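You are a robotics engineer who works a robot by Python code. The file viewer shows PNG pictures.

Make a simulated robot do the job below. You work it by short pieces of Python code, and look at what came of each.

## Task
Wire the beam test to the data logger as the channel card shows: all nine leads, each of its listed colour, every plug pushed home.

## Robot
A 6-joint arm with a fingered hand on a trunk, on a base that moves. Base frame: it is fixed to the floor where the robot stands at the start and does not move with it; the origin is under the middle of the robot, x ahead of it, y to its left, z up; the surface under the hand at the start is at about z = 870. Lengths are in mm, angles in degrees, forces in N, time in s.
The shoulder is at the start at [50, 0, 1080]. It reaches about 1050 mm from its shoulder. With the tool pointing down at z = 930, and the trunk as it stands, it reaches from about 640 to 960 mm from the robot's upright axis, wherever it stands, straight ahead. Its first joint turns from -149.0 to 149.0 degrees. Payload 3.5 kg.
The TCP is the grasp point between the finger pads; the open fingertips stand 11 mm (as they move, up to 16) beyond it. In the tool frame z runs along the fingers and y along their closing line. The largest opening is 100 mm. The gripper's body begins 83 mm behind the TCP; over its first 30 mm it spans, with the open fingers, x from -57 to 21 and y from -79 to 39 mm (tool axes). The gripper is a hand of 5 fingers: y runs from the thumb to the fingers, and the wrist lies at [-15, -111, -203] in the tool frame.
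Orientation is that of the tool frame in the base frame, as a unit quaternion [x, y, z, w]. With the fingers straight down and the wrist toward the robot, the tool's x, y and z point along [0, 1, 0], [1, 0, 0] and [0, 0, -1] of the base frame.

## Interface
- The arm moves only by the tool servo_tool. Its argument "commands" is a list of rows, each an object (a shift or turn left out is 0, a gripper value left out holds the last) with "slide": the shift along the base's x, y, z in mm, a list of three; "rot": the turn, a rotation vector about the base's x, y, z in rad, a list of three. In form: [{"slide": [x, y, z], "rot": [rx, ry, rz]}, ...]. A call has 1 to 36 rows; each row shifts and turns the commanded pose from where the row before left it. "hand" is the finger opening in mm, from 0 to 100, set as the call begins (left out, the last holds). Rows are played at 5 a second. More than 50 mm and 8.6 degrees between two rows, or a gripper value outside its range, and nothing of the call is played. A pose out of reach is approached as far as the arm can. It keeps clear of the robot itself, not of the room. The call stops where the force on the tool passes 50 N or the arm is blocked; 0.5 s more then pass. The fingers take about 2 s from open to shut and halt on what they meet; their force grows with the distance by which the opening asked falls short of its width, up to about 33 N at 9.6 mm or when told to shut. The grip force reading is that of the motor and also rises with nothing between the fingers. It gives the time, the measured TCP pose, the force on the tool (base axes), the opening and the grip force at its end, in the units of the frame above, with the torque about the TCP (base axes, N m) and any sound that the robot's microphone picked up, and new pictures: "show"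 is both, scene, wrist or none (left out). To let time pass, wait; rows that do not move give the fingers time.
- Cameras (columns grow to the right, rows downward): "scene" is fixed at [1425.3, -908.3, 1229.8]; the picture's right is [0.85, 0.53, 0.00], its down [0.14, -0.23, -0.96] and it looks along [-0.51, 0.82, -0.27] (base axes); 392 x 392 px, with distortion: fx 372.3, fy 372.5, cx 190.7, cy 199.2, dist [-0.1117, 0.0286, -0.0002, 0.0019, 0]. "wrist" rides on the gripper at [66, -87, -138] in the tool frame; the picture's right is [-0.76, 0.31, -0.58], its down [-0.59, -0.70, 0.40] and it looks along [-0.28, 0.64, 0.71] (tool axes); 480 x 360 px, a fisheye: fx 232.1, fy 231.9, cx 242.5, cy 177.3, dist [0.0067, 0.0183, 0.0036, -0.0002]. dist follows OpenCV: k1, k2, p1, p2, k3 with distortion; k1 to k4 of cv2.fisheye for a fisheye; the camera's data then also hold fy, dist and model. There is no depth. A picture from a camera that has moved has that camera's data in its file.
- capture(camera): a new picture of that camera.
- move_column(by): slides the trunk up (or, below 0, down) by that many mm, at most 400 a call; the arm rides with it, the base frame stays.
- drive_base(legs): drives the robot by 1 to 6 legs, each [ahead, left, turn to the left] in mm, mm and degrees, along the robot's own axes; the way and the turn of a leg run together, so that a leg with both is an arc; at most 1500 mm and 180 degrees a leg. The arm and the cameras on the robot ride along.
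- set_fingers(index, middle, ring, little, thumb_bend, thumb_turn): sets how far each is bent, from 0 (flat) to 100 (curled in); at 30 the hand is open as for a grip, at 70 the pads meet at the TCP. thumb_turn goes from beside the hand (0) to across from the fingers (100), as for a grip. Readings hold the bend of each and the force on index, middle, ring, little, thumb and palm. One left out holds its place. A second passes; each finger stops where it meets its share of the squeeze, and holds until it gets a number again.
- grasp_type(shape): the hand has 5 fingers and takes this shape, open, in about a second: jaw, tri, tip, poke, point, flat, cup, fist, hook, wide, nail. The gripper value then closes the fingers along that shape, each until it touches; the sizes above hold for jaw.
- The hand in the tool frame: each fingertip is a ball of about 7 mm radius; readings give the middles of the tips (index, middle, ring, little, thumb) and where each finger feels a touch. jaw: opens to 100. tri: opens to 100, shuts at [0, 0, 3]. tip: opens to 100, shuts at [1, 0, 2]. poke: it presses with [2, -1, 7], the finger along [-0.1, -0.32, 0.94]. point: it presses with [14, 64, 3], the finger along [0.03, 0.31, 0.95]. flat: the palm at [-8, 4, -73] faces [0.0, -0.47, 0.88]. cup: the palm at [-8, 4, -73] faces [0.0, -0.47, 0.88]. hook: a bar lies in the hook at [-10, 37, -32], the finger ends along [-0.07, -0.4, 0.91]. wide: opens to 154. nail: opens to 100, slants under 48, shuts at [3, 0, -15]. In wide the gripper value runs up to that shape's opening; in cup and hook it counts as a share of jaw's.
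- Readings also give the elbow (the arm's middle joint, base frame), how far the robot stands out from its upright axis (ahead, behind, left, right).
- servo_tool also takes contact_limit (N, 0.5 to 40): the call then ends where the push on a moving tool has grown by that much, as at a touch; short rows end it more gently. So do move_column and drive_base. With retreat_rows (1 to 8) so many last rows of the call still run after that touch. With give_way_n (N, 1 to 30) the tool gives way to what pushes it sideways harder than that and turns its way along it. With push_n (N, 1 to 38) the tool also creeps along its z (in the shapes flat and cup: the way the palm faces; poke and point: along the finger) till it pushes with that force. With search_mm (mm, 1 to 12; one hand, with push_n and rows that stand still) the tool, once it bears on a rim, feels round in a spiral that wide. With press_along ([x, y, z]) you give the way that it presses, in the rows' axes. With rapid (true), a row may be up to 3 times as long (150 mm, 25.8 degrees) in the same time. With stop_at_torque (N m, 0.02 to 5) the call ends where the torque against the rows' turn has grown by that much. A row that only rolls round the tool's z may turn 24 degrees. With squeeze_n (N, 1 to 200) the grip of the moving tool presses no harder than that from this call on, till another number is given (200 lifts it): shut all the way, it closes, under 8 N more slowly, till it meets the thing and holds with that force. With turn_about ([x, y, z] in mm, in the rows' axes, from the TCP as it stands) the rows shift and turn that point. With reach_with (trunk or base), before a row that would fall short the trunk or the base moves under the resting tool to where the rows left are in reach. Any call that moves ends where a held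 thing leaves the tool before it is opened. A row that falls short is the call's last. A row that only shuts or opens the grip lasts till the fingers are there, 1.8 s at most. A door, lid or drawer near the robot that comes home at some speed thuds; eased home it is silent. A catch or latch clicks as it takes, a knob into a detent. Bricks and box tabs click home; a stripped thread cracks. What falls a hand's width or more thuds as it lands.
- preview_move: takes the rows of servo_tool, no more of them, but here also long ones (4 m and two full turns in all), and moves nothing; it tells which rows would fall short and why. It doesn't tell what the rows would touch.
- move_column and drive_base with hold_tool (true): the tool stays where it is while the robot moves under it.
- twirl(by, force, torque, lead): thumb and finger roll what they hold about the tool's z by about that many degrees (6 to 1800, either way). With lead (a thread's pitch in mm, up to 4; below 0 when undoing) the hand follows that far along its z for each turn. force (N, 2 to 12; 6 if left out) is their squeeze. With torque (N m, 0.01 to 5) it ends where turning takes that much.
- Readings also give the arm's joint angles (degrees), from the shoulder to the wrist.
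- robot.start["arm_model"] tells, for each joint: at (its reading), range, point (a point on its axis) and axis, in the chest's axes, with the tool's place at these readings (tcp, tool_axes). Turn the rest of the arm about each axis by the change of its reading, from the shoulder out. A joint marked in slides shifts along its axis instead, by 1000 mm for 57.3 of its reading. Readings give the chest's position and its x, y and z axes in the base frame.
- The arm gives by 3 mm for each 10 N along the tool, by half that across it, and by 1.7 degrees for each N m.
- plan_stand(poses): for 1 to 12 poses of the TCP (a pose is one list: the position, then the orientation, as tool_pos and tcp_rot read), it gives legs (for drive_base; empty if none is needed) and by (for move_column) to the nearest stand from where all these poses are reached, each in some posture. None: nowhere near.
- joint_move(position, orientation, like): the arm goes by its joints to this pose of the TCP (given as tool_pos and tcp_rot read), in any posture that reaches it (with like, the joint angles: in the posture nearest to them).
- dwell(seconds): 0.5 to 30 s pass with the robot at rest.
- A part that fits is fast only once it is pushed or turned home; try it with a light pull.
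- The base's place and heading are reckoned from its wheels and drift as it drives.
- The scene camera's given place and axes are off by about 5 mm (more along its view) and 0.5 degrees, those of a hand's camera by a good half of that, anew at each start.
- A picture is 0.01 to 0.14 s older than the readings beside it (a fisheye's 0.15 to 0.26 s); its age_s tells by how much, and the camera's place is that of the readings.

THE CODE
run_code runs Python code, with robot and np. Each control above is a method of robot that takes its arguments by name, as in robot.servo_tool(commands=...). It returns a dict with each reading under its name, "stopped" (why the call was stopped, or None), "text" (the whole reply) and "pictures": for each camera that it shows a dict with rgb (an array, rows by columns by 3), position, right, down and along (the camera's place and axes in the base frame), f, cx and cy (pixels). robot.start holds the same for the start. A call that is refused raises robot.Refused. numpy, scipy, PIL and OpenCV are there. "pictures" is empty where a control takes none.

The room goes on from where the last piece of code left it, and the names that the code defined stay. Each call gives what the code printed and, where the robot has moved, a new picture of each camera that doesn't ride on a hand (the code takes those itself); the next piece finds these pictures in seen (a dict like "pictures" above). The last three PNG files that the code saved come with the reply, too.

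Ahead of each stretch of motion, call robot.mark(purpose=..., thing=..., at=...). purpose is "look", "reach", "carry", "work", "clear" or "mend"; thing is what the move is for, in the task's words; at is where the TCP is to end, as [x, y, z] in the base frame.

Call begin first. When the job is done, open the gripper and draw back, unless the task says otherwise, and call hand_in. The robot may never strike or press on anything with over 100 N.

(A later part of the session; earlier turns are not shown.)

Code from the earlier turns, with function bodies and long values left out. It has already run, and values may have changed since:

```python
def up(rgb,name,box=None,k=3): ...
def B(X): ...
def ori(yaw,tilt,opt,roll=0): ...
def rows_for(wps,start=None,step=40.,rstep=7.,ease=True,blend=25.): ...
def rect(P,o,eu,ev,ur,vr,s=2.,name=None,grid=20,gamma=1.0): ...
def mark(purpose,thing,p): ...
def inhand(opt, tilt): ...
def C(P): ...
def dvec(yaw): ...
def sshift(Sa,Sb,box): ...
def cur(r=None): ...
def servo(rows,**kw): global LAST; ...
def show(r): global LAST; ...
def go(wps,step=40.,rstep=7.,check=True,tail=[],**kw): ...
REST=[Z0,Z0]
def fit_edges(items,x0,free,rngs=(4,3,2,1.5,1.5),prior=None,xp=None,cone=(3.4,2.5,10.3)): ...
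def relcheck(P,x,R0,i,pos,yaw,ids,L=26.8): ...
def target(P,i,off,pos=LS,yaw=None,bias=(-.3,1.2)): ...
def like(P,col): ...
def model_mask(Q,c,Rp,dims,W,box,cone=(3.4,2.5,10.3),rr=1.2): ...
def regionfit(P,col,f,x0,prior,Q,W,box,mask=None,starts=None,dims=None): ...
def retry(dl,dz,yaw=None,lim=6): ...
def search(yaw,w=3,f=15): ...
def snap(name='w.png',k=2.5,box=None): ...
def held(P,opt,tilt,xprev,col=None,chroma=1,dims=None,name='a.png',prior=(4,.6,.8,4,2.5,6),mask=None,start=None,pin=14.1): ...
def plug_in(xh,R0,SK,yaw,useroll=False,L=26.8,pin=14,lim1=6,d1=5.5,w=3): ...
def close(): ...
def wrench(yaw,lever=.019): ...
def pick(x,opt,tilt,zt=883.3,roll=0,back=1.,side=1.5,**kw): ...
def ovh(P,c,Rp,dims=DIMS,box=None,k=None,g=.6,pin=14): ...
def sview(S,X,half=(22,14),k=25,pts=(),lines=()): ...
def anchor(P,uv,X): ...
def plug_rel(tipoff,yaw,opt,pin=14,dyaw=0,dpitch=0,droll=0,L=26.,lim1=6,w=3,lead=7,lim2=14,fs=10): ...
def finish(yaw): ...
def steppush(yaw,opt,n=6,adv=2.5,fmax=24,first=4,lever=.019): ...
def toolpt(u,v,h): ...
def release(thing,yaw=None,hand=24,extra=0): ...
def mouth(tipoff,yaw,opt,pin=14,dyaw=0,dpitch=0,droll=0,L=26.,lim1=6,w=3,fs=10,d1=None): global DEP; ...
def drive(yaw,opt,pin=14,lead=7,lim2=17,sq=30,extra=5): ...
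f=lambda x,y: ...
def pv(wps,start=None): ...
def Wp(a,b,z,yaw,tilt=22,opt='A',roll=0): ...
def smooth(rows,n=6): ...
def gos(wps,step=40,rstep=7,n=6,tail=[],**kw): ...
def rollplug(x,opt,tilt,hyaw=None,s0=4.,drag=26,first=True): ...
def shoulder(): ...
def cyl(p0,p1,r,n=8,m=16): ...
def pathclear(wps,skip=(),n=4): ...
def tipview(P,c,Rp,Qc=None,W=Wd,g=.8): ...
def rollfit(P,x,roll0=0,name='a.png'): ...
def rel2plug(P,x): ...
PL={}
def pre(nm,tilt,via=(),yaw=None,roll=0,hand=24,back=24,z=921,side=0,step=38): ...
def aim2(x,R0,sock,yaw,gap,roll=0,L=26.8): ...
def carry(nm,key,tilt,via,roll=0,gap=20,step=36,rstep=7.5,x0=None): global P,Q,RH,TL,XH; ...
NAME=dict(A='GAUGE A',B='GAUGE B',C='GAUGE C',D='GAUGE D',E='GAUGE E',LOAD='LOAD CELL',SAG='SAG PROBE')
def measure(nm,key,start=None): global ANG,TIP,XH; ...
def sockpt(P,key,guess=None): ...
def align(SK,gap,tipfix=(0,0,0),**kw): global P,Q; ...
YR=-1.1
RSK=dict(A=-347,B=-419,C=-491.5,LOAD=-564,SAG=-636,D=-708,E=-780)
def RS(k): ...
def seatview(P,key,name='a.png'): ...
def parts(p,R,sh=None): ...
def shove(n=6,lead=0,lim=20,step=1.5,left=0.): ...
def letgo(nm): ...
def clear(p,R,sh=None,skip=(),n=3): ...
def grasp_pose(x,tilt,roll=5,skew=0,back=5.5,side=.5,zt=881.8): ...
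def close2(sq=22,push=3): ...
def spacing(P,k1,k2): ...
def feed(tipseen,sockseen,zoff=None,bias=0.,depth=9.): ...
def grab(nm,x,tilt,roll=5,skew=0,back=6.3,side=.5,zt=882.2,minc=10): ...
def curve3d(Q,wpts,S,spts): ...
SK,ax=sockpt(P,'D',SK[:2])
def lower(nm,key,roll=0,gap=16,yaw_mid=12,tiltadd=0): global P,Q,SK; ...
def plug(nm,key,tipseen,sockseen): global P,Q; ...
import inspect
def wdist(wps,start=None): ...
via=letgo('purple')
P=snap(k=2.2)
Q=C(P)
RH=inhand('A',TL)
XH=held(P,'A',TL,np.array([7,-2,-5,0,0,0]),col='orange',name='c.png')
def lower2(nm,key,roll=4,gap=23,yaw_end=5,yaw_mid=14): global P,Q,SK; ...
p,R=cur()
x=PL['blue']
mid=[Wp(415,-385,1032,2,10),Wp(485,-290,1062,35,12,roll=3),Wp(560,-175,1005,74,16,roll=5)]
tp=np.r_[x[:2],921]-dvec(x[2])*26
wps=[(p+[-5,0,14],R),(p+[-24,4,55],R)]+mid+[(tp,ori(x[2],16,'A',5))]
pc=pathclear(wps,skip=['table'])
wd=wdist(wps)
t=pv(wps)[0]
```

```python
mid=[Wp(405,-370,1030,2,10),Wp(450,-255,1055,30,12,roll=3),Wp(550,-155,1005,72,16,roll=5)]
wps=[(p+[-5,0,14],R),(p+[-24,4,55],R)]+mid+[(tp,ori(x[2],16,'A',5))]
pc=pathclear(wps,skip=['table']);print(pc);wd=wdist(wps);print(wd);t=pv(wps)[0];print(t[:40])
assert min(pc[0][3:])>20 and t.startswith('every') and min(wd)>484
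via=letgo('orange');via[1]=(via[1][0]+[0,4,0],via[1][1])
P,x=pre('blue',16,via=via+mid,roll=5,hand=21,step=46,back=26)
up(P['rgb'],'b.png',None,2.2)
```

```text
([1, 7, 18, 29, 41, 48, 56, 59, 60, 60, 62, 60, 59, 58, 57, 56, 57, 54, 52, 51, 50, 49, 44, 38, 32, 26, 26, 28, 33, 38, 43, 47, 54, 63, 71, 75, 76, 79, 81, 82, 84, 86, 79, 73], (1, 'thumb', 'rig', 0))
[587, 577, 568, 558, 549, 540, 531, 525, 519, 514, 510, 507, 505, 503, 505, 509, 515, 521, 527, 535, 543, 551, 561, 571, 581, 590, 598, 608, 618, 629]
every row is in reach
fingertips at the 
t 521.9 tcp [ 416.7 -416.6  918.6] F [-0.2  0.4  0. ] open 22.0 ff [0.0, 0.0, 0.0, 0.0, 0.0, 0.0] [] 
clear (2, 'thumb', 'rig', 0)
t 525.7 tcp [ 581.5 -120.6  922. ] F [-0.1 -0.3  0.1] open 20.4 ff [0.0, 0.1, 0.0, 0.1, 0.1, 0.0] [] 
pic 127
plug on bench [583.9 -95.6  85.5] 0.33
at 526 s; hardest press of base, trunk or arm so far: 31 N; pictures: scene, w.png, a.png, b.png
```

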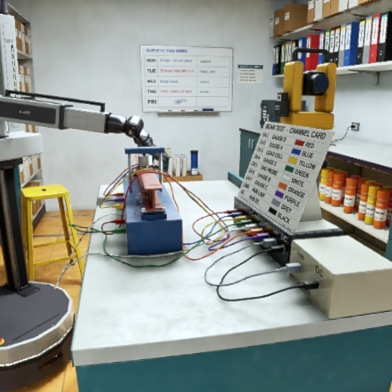

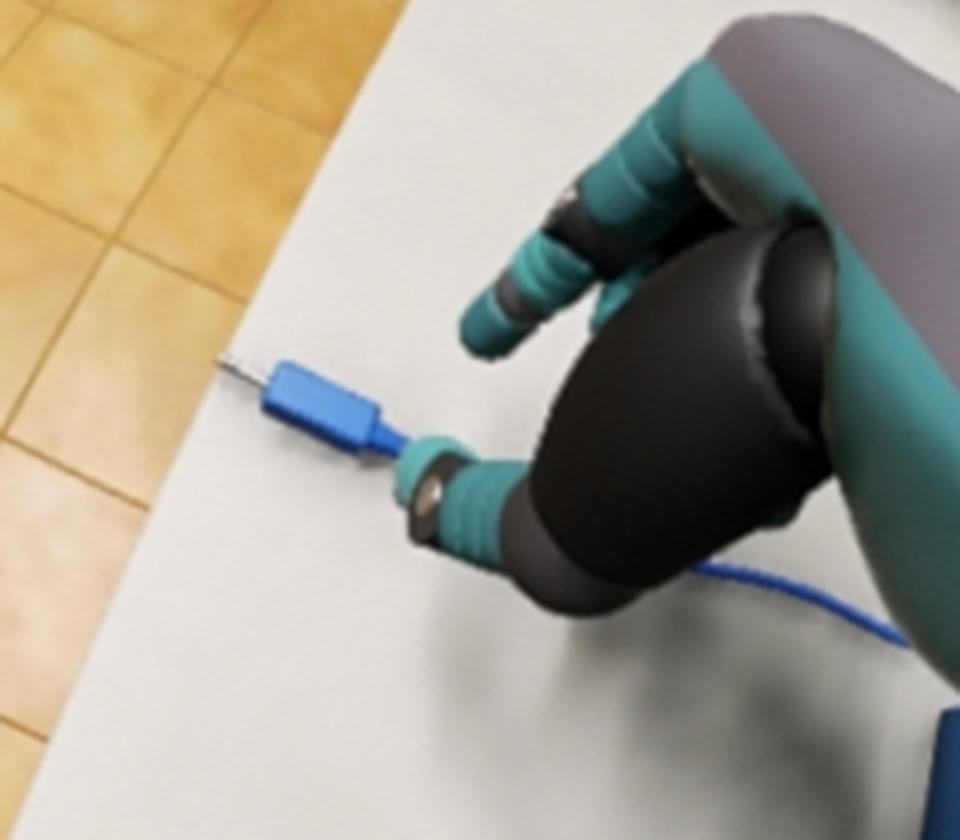

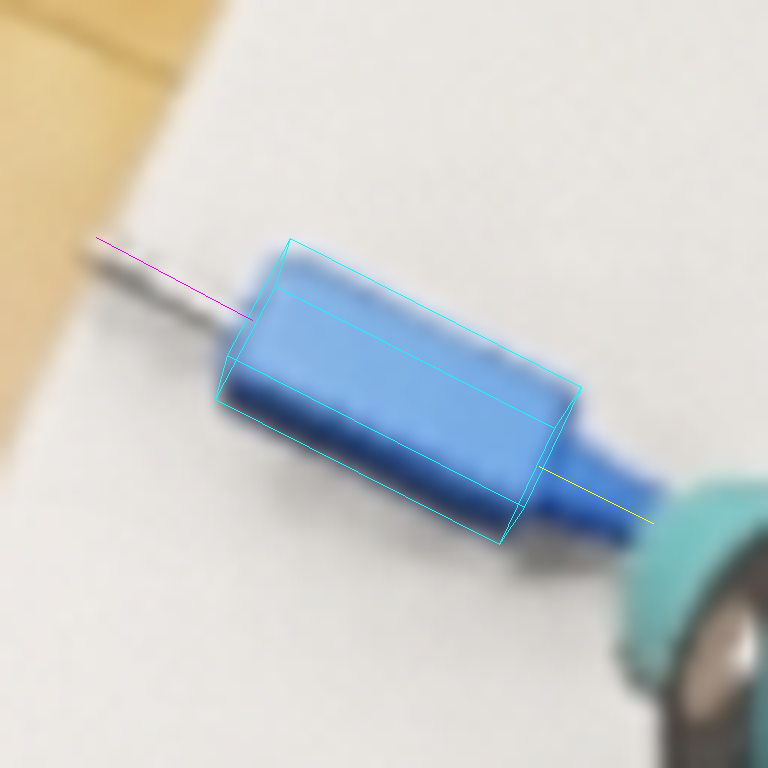

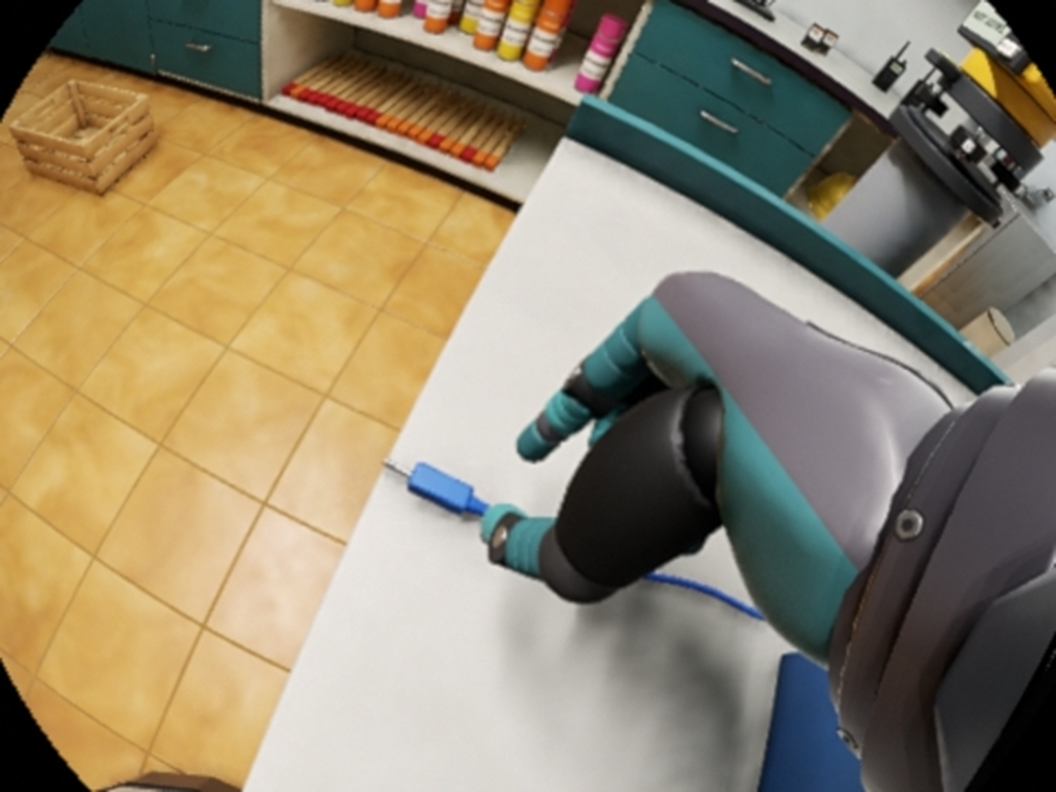

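```python
x=np.array([583.8,-95.5,86.2]);PL['blue']=x
r=grab('blue',x,16,zt=882.6)
P=snap(k=2.2)
# plan of the carry (no motion)
p,R=cur()
wps=[(p+[0,-3,32],R),Wp(580,-165,1000,78,14,roll=5),Wp(535,-245,1066,62,11,roll=6),Wp(455,-295,1076,44,8,roll=8),Wp(392,-325,1056,26,8,roll=8),Wp(370,-338,1000,13,10,roll=8)]
pc=pathclear(wps,skip=['table']);print(pc);wd=wdist(wps);print(wd);t=pv(wps)[0];print(t[:40])
```

```text
[(68, 'pitch', 'beam')]
t 527.0 tcp [ 581.5 -101.6  882.9] F [-0.1 -0.4 -0.3] open 19.9 ff [0.2, 0.0, 0.0, 0.0, 0.0, 0.0] [] 
t 529.3 tcp [ 581.9 -102.5  880.9] F [-0.6  0.3  4.4] open 8.1 ff [21.1, 0.0, 0.1, 0.0, 21.3, 0.0] [] 
[0.4, 12.9, 2.7] [0.6, -6.4, 2.0] [[1.0, 8.8, 2.4], None, None, None, [0.8, -3.4, 2.1]]
pic 128
([70, 76, 80, 83, 87, 92, 89, 87, 86, 86, 86, 82, 78, 73, 63, 54, 47, 42, 40, 42, 47, 49, 50, 52, 53, 56, 58, 62, 65, 64, 65, 69, 74, 81, 88, 89, 86, 85, 86, 87], (40, 'palm', 'beam', 18))
[627, 625, 623, 621, 621, 621, 621, 616, 611, 607, 604, 601, 598, 587, 577, 567, 558, 549, 539, 529, 520, 512, 505, 499, 495, 491]
every row is in reach
fingertips at the
at 529 s; hardest press of base, trunk or arm so far: 31 N; pictures: scene, w.png
```

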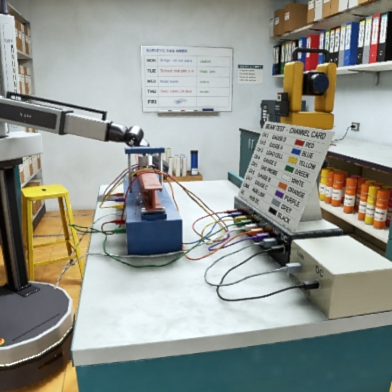

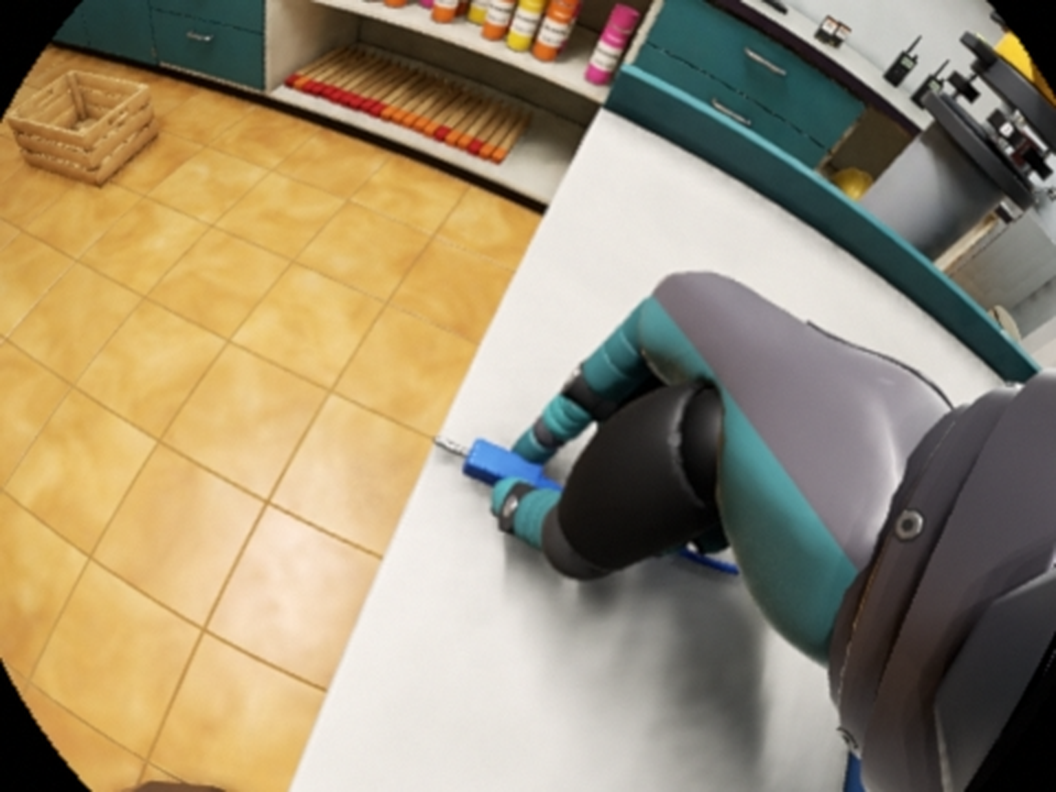

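```python
wps=[(p+[0,-3,32],R),Wp(590,-175,1005,82,14,roll=5),Wp(555,-270,1070,66,11,roll=6),Wp(462,-312,1080,45,9,roll=8),Wp(392,-330,1056,26,9,roll=9),Wp(370,-338,1000,13,11,roll=9)]
pc=pathclear(wps,skip=['table']);print(pc[1]);wd=wdist(wps);print(min(wd));t=pv(wps)[0];print(t[:40])
assert min(pc[0])>20 and t.startswith('every') and min(wd)>486
mark('carry','blue lead plug to GAUGE A',wps[-1][0])
r=go(wps,step=42,rstep=7,tail=REST)
P=snap(k=2.2);Q=C(P);TL=16;RH=inhand('A',TL);XH=held(P,'A',TL,np.array([7,-2,-5,0,0,0]),col='blue',name='c.png')
S=robot.capture(camera='scene')['pictures']['scene'];up(S['rgb'],'s.png',(60,110,300,300),4.5)
for rl in (4,8,10):
  for ye,gp in ((0,16),(2,20)):
    SK=RS('A');tp,tR=aim2(XH,RH,SK-dvec(YR)*gp,YR+ye,0,roll=rl);t2,R2=aim2(XH,RH,SK+[-4,5,28]-dvec(YR)*gp,YR+7,0,roll=rl)
    print(rl,ye,gp,wdist([(t2,R2),(tp,tR)]),(tp+tR@np.array([66,-87,-138.]))[0])
```

```text
(53, 'palm', 'beam', 18)
491
every row is in reach
fingertips at the 
t 533.1 tcp [ 371.3 -337.6  999.5] F [-0.2  0.1  0.6] open 6.3 ff [20.0, 0.1, 0.0, 0.1, 20.0, 0.0] [] 
pic 129
held [ 7.6 -3.3 -5.5  4.2 -0.3 -1.6 -0. ] tip [34.3 -1.4 -5.6] 0.3
4 0 16 [488, 486, 485, 485, 492, 500] 413.5254388426169
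4 2 20 [487, 484, 482, 485, 495] 406.81497356914423
8 0 16 [491, 491, 491, 493, 499, 505] 413.3045328175517
8 2 20 [490, 489, 489, 493, 501] 406.995718532955
10 0 16 [492, 493, 495, 497, 502, 508] 413.1916908137176
10 2 20 [491, 491, 492, 497, 504] 407.0880456838026
at 533 s; hardest press of base, trunk or arm so far: 31 N; pictures: scene, w.png, c.png, s.png
```

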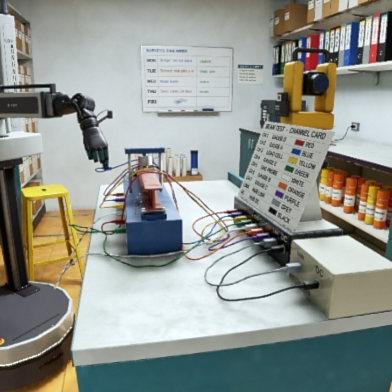

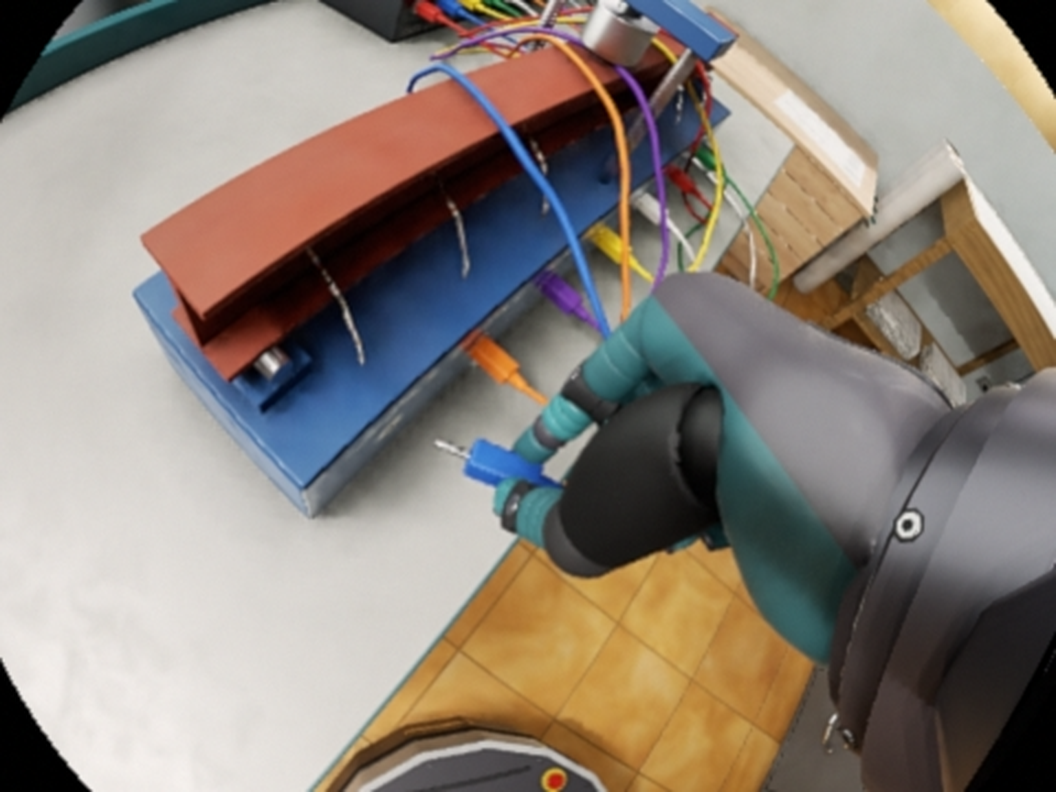

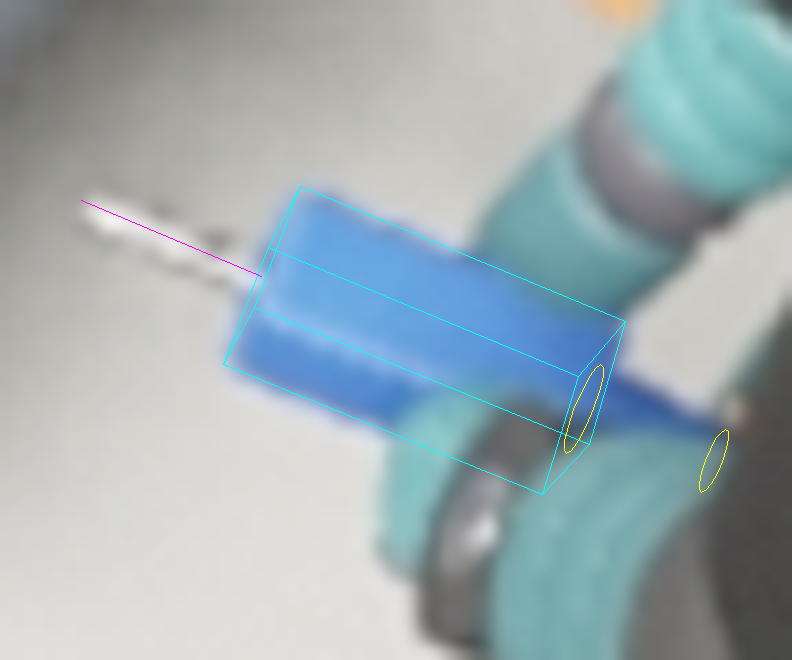

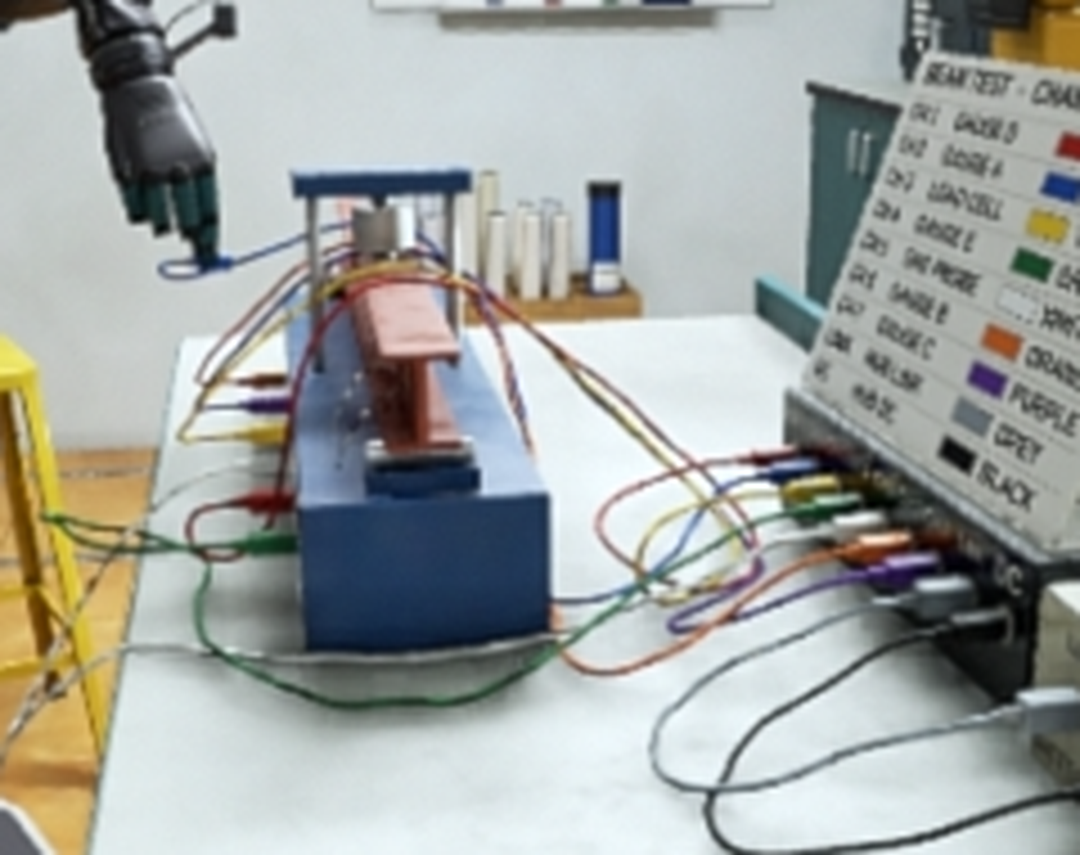

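```python
SK=np.array([430.4,-347.7,914.]);gp=20
tp,tR=aim2(XH,RH,SK-dvec(YR)*gp,YR+2,0,roll=7);t2,R2=aim2(XH,RH,SK+[-2,4,30]-dvec(YR)*gp,YR+6,0,roll=9)
wps=[(t2,R2),(tp,tR)];pc=pathclear(wps,skip=['table']);print(pc[1],wdist(wps));assert pc[1][0]>15
r=go(wps,step=22,rstep=6,tail=REST);assert not r['stopped']
P=snap(k=2.2);Q=C(P);measure('blue','A',start=XH);print(sockpt(P,'A',SK[:2]),B(Q['position']))
```

```text
(47, 'thumb', 'rig', 7) [491, 491, 492, 495, 499]
t 534.8 tcp [ 375.6 -344.   920.2] F [-0.7  0.5  0.4] open 7.1 ff [21.4, 0.0, 0.0, 0.1, 21.4, 0.0] [] 
pic 130
held [ 8.  -3.1 -5.8  3.9 -0.1 -2.1  0.1] tip [34.8 -1.2 -5.9] 0.31
tip [ 410.9 -346.2  914.1] seen on z914 [ 410.9 -346.3] ang [ 2.  -0.1  5.2] nominal socket [ 431.2 -347. ]
(array([ 434.4, -361.9,  914. ]), array([ 3.7, 29.6])) [ 404.5 -277.4 1084.6]
at 535 s; hardest press of base, trunk or arm so far: 31 N; pictures: scene, w.png, c.png, a.png
```

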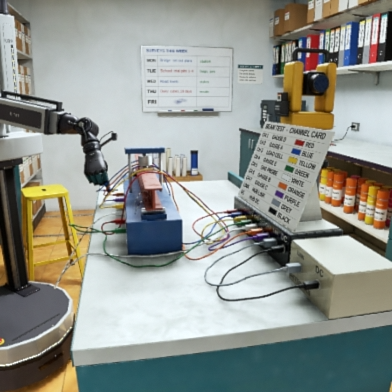

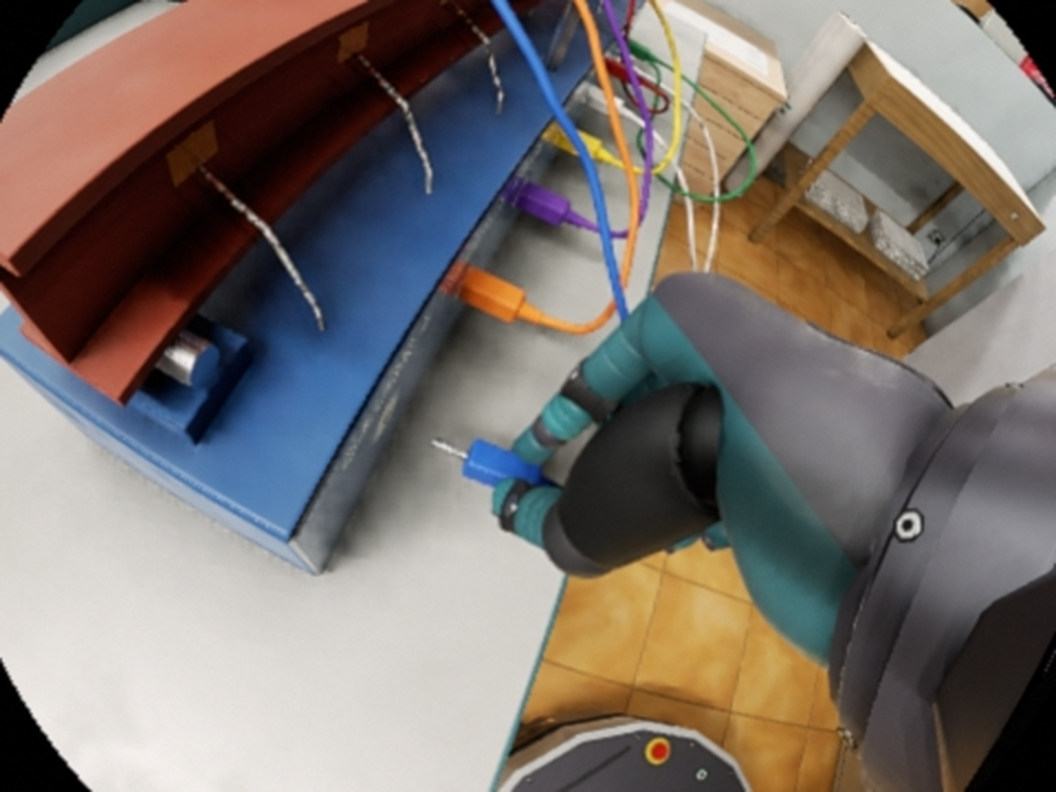

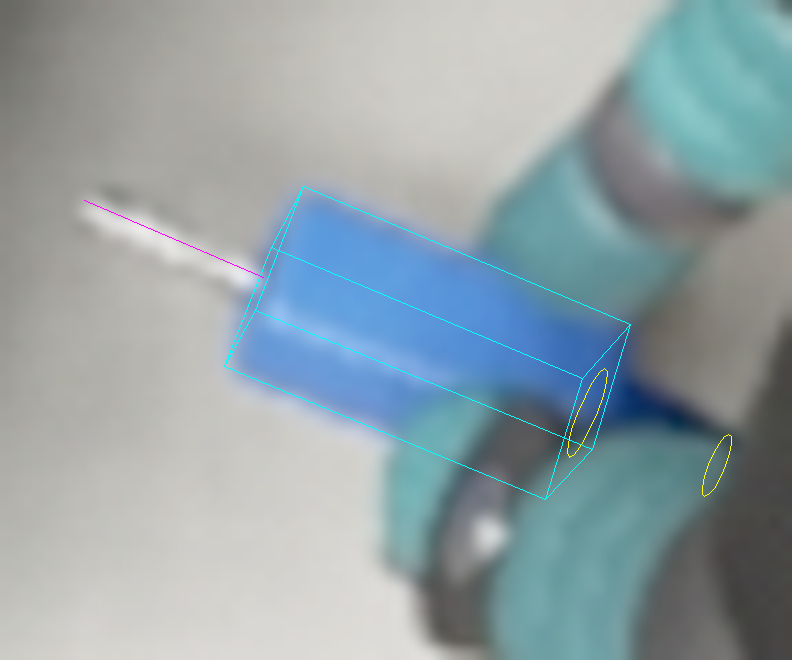

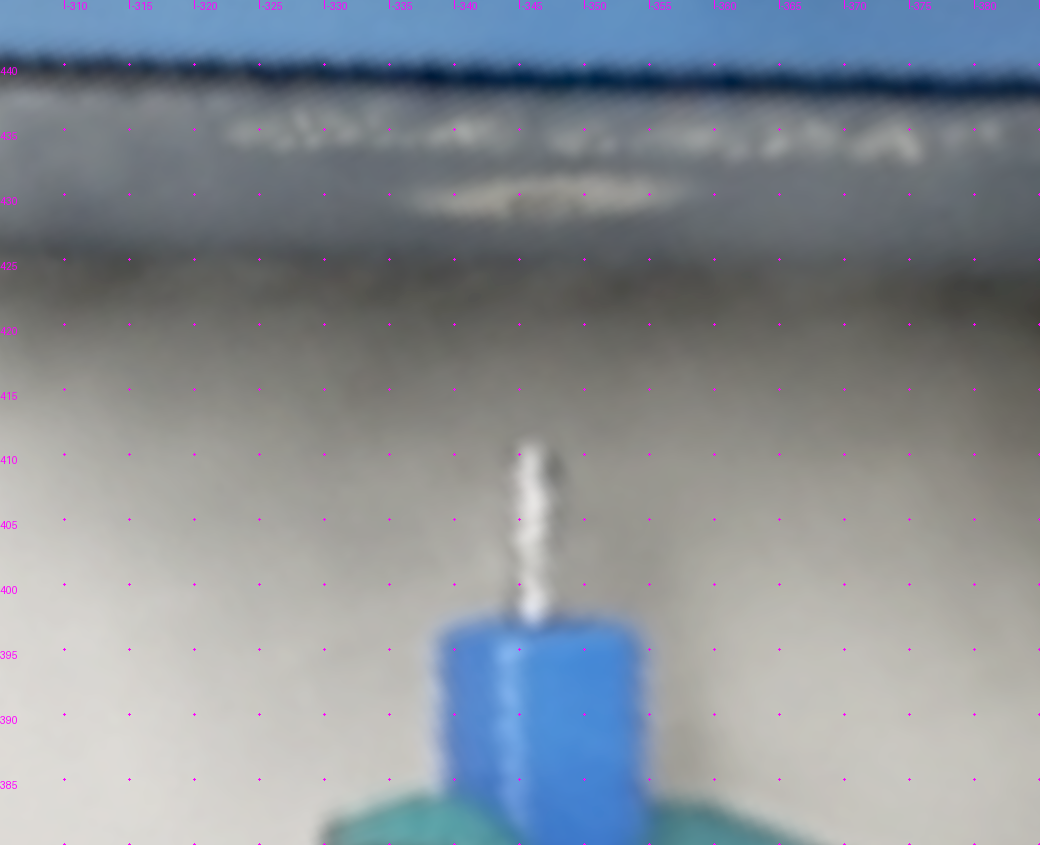

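```python
plug('blue','A',(410.9,-346.2),(429.9,-347.2))
up(P['rgb'],'w.png',None,2.2)
```

```text
tip vs hole [-19.    0.6  -0.2]
t 537.3 tcp [ 398.9 -343.4  921. ] F [-1.3  0.2  0.4] open 6.9 ff [19.7, 0.0, 0.0, 0.1, 20.4, 0.0] [] 
depth 4.5
t 538.9 tcp [ 403.3 -343.6  920.5] F [-6.   1.3  1. ] open 6.5 ff [20.2, 0.1, 0.0, 0.0, 21.6, 0.0] [] STOP: stopped in row 4: the force on the tool changed by as much as was asked; the commanded pos
depth 8.2
[0.0, 9.8, 2.8] [0.4, -2.3, 2.6]
t 541.0 tcp [ 414.2 -342.1  921.8] F [-15.9   1.3   0.7] open 6.4 ff [19.5, 0.0, 0.0, 0.0, 21.0, 0.0] ['heard: snap'] 
[-0.6, 10.6, 3.6] [-1.4, -1.5, 1.4] [[-15.92, 0.98, 0.7], [-0.01, 0.06, -0.06], [-0.01, 0.01, -0.08]]
pic 131
at 541 s; hardest press of base, trunk or arm so far: 31 N; pictures: scene, a.png, w.png
```

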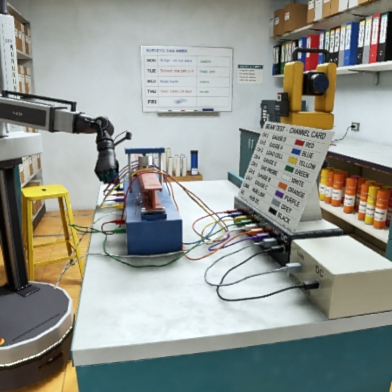

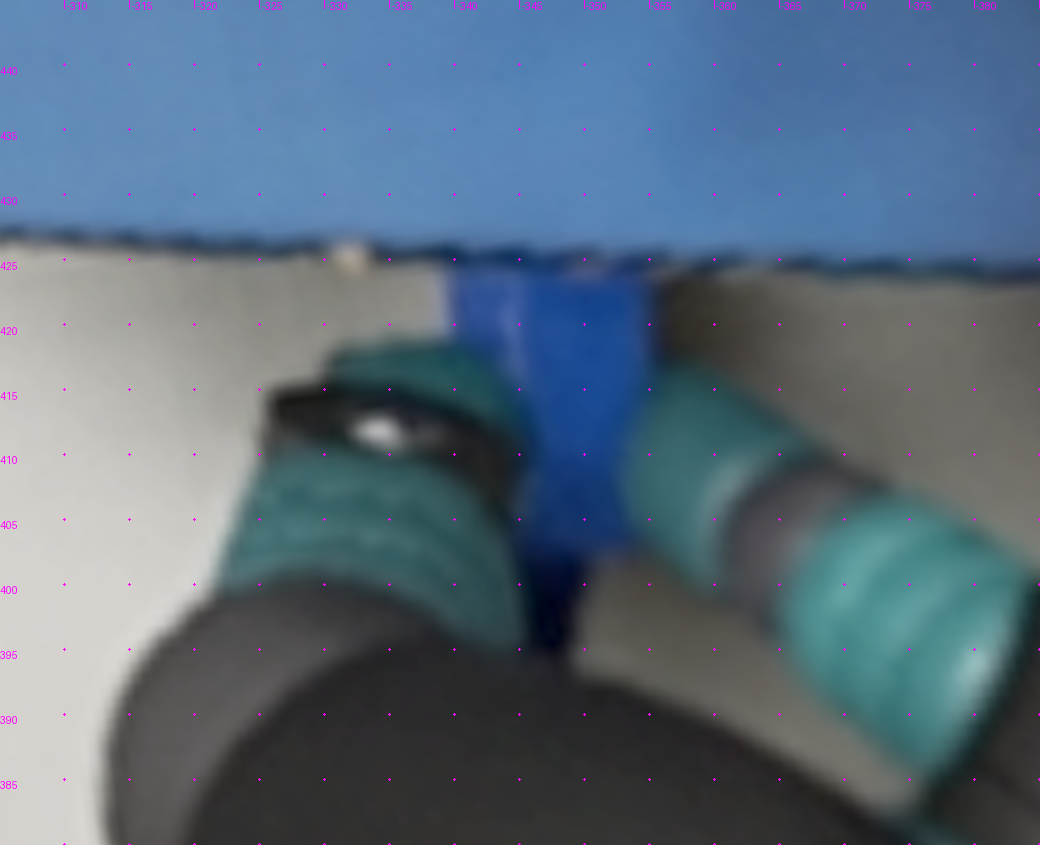

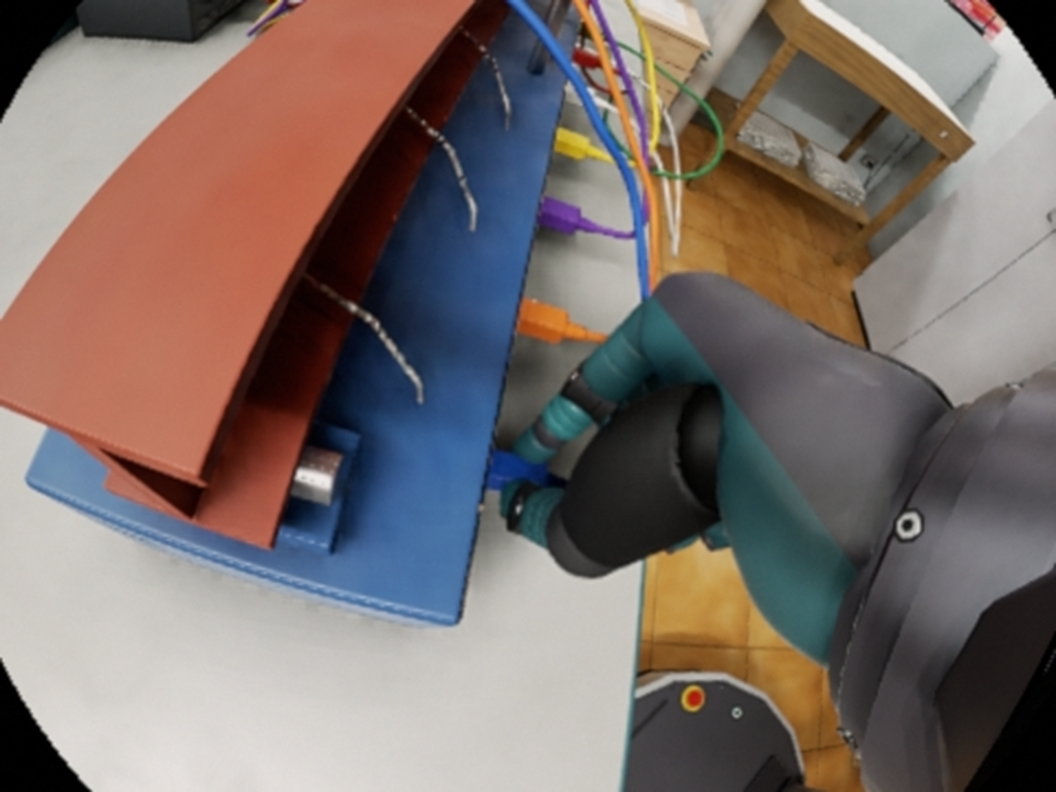

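```python
p,R=cur()
fin=(np.array([362,-345,1075.]),ori(-2,12,'A',12))
wps=[(p+[-5,0,14],R),(p+[-24,4,55],R),fin]
pc=pathclear(wps,skip=['table']);wd=wdist(wps);t=pv(wps)[0];print(pc[1],wd,t[:30],fin[0]+fin[1]@np.array([66,-87,-138.]))
assert t.startswith('every') and min(wd)>486
via=letgo('blue');via[1]=(via[1][0]+[0,4,0],via[1][1])
mark('clear','blue lead plug',fin[0])
rows=rows_for(via+[fin],step=30,rstep=6)
r=servo(rows[:3]);show(r);assert not r['stopped']
r=servo(rows[3:]+REST,hand=60);show(r)
P=snap(k=2.2);Q=C(P)
S=robot.capture(camera='scene')['pictures']['scene'];up(S['rgb'],'s.png',(60,120,340,320),4.5)
```

```text
(6, 'thumb', 'rig', 0) [538, 529, 520, 514, 510, 507, 505, 505, 506] every row is in reach
fingerti [ 399.7 -292.1 1238.5]
t 542.1 tcp [ 412.1 -341.9  920.2] F [ 0.1 -0.5  0.6] open 19.6 ff [0.1, 0.1, 0.0, 0.1, 0.0, 0.0] [] 
t 543.3 tcp [ 385.6 -337.8  986. ] F [ 0.1 -0.1  0.1] open 22.9 ff [0.1, 0.0, 0.0, 0.0, 0.0, 0.0] [] 
t 544.6 tcp [ 362.5 -344.9 1074.3] F [-0.2 -0.5 -0.5] open 60.3 ff [0.1, 0.0, 0.0, 0.0, 0.1, 0.0] [] 
pic 132
at 545 s; hardest press of base, trunk or arm so far: 31 N; pictures: scene, w.png, s.png
```

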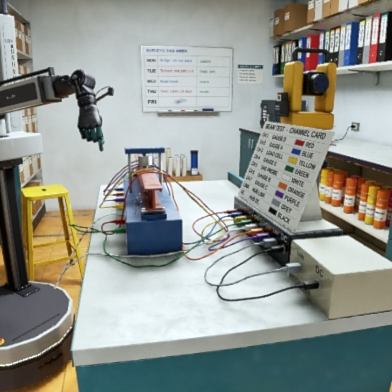

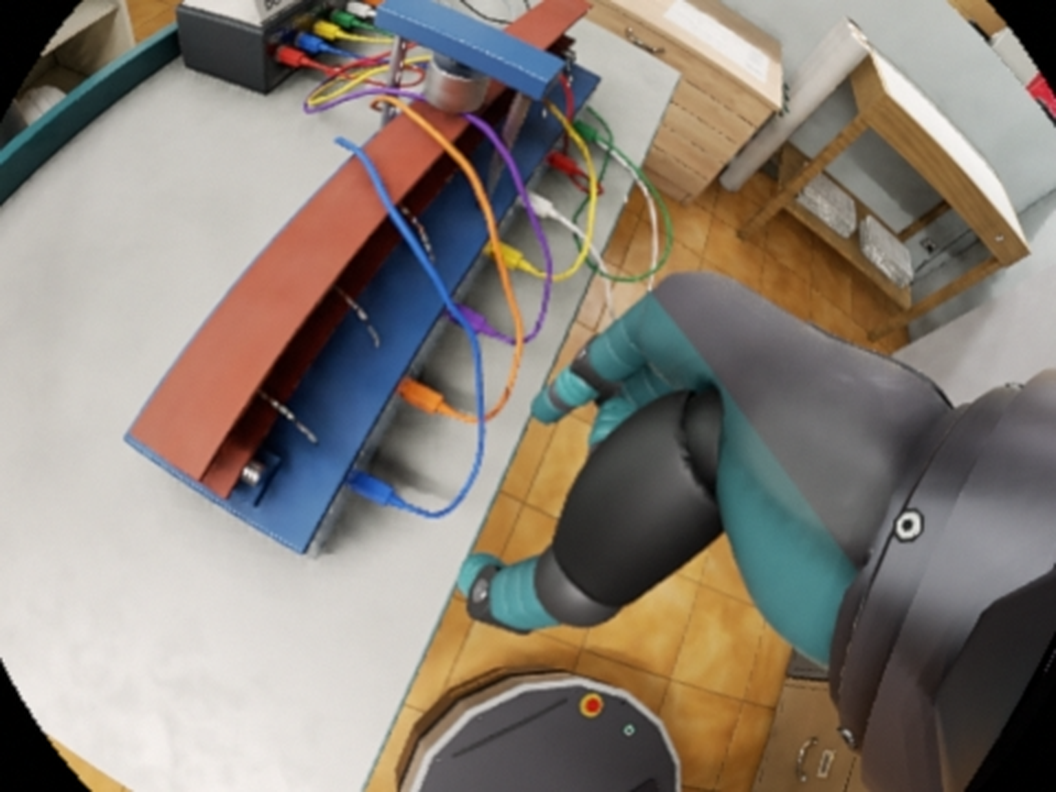

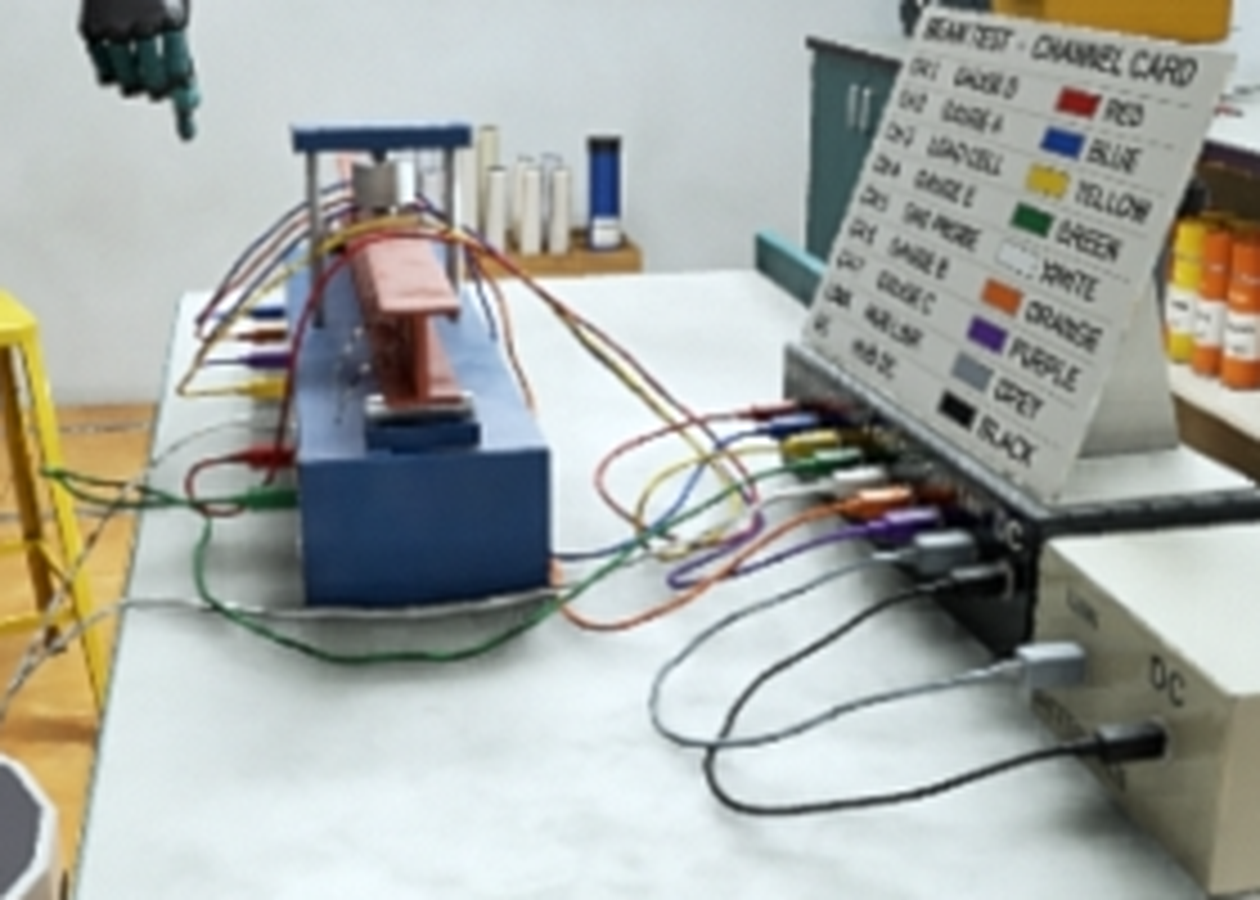

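```python
def avg(cam,n=8):
    Ps=[robot.capture(camera=cam)['pictures'][cam] for _ in range(n)]
    A=dict(Ps[0]);A['rgb']=np.mean([q['rgb'].astype(float) for q in Ps],0).round().astype(np.uint8);return A
SA=avg('scene');WA=dict(P);WA['rgb']=avg('wrist')['rgb']
rect(C(WA),[0,0,914],[0,1,0],[1,0,0],(-310,-810),(445,370),s=3.2,grid=0,gamma=.8).save('a.png')
up(SA['rgb'],'s.png',(215,200,335,295),10)
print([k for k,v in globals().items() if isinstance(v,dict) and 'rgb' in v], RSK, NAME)
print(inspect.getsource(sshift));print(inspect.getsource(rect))
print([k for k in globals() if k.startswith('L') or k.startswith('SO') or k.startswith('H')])
```

```text
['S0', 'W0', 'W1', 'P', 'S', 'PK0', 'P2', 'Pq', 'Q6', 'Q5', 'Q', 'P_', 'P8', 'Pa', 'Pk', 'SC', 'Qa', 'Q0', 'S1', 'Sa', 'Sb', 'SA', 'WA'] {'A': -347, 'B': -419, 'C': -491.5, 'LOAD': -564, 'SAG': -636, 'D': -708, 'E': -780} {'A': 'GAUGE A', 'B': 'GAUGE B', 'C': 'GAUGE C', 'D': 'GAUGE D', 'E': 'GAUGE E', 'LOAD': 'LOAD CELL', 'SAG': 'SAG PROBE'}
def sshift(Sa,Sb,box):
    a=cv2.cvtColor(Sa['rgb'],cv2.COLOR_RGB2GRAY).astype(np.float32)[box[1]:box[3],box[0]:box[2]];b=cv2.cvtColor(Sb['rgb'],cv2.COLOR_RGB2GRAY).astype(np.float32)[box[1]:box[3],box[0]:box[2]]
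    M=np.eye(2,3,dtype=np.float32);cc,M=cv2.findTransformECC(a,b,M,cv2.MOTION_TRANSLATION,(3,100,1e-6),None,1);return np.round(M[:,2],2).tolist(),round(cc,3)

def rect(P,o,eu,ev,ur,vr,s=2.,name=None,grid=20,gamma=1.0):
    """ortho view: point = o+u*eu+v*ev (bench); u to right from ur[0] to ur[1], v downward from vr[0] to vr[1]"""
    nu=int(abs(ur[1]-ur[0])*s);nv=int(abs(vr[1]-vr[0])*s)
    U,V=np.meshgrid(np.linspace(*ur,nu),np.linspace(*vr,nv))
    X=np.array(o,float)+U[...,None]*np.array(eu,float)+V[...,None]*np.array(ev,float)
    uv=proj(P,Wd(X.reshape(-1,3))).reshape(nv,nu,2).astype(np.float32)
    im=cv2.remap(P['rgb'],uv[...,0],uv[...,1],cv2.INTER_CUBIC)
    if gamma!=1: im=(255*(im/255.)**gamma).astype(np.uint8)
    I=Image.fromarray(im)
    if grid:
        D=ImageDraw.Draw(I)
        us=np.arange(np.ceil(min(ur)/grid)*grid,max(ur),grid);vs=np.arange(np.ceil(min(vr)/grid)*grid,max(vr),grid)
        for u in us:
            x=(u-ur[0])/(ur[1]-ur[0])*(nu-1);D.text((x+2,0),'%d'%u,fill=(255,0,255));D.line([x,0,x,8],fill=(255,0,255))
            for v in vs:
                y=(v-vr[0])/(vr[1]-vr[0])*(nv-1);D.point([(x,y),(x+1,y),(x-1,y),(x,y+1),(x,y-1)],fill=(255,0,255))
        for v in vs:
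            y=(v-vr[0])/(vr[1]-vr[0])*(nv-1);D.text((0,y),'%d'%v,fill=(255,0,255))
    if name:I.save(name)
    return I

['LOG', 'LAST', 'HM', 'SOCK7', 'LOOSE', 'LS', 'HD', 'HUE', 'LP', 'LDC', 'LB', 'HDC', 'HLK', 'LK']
at 545 s; hardest press of base, trunk or arm so far: 31 N; pictures: a.png, s.png
```

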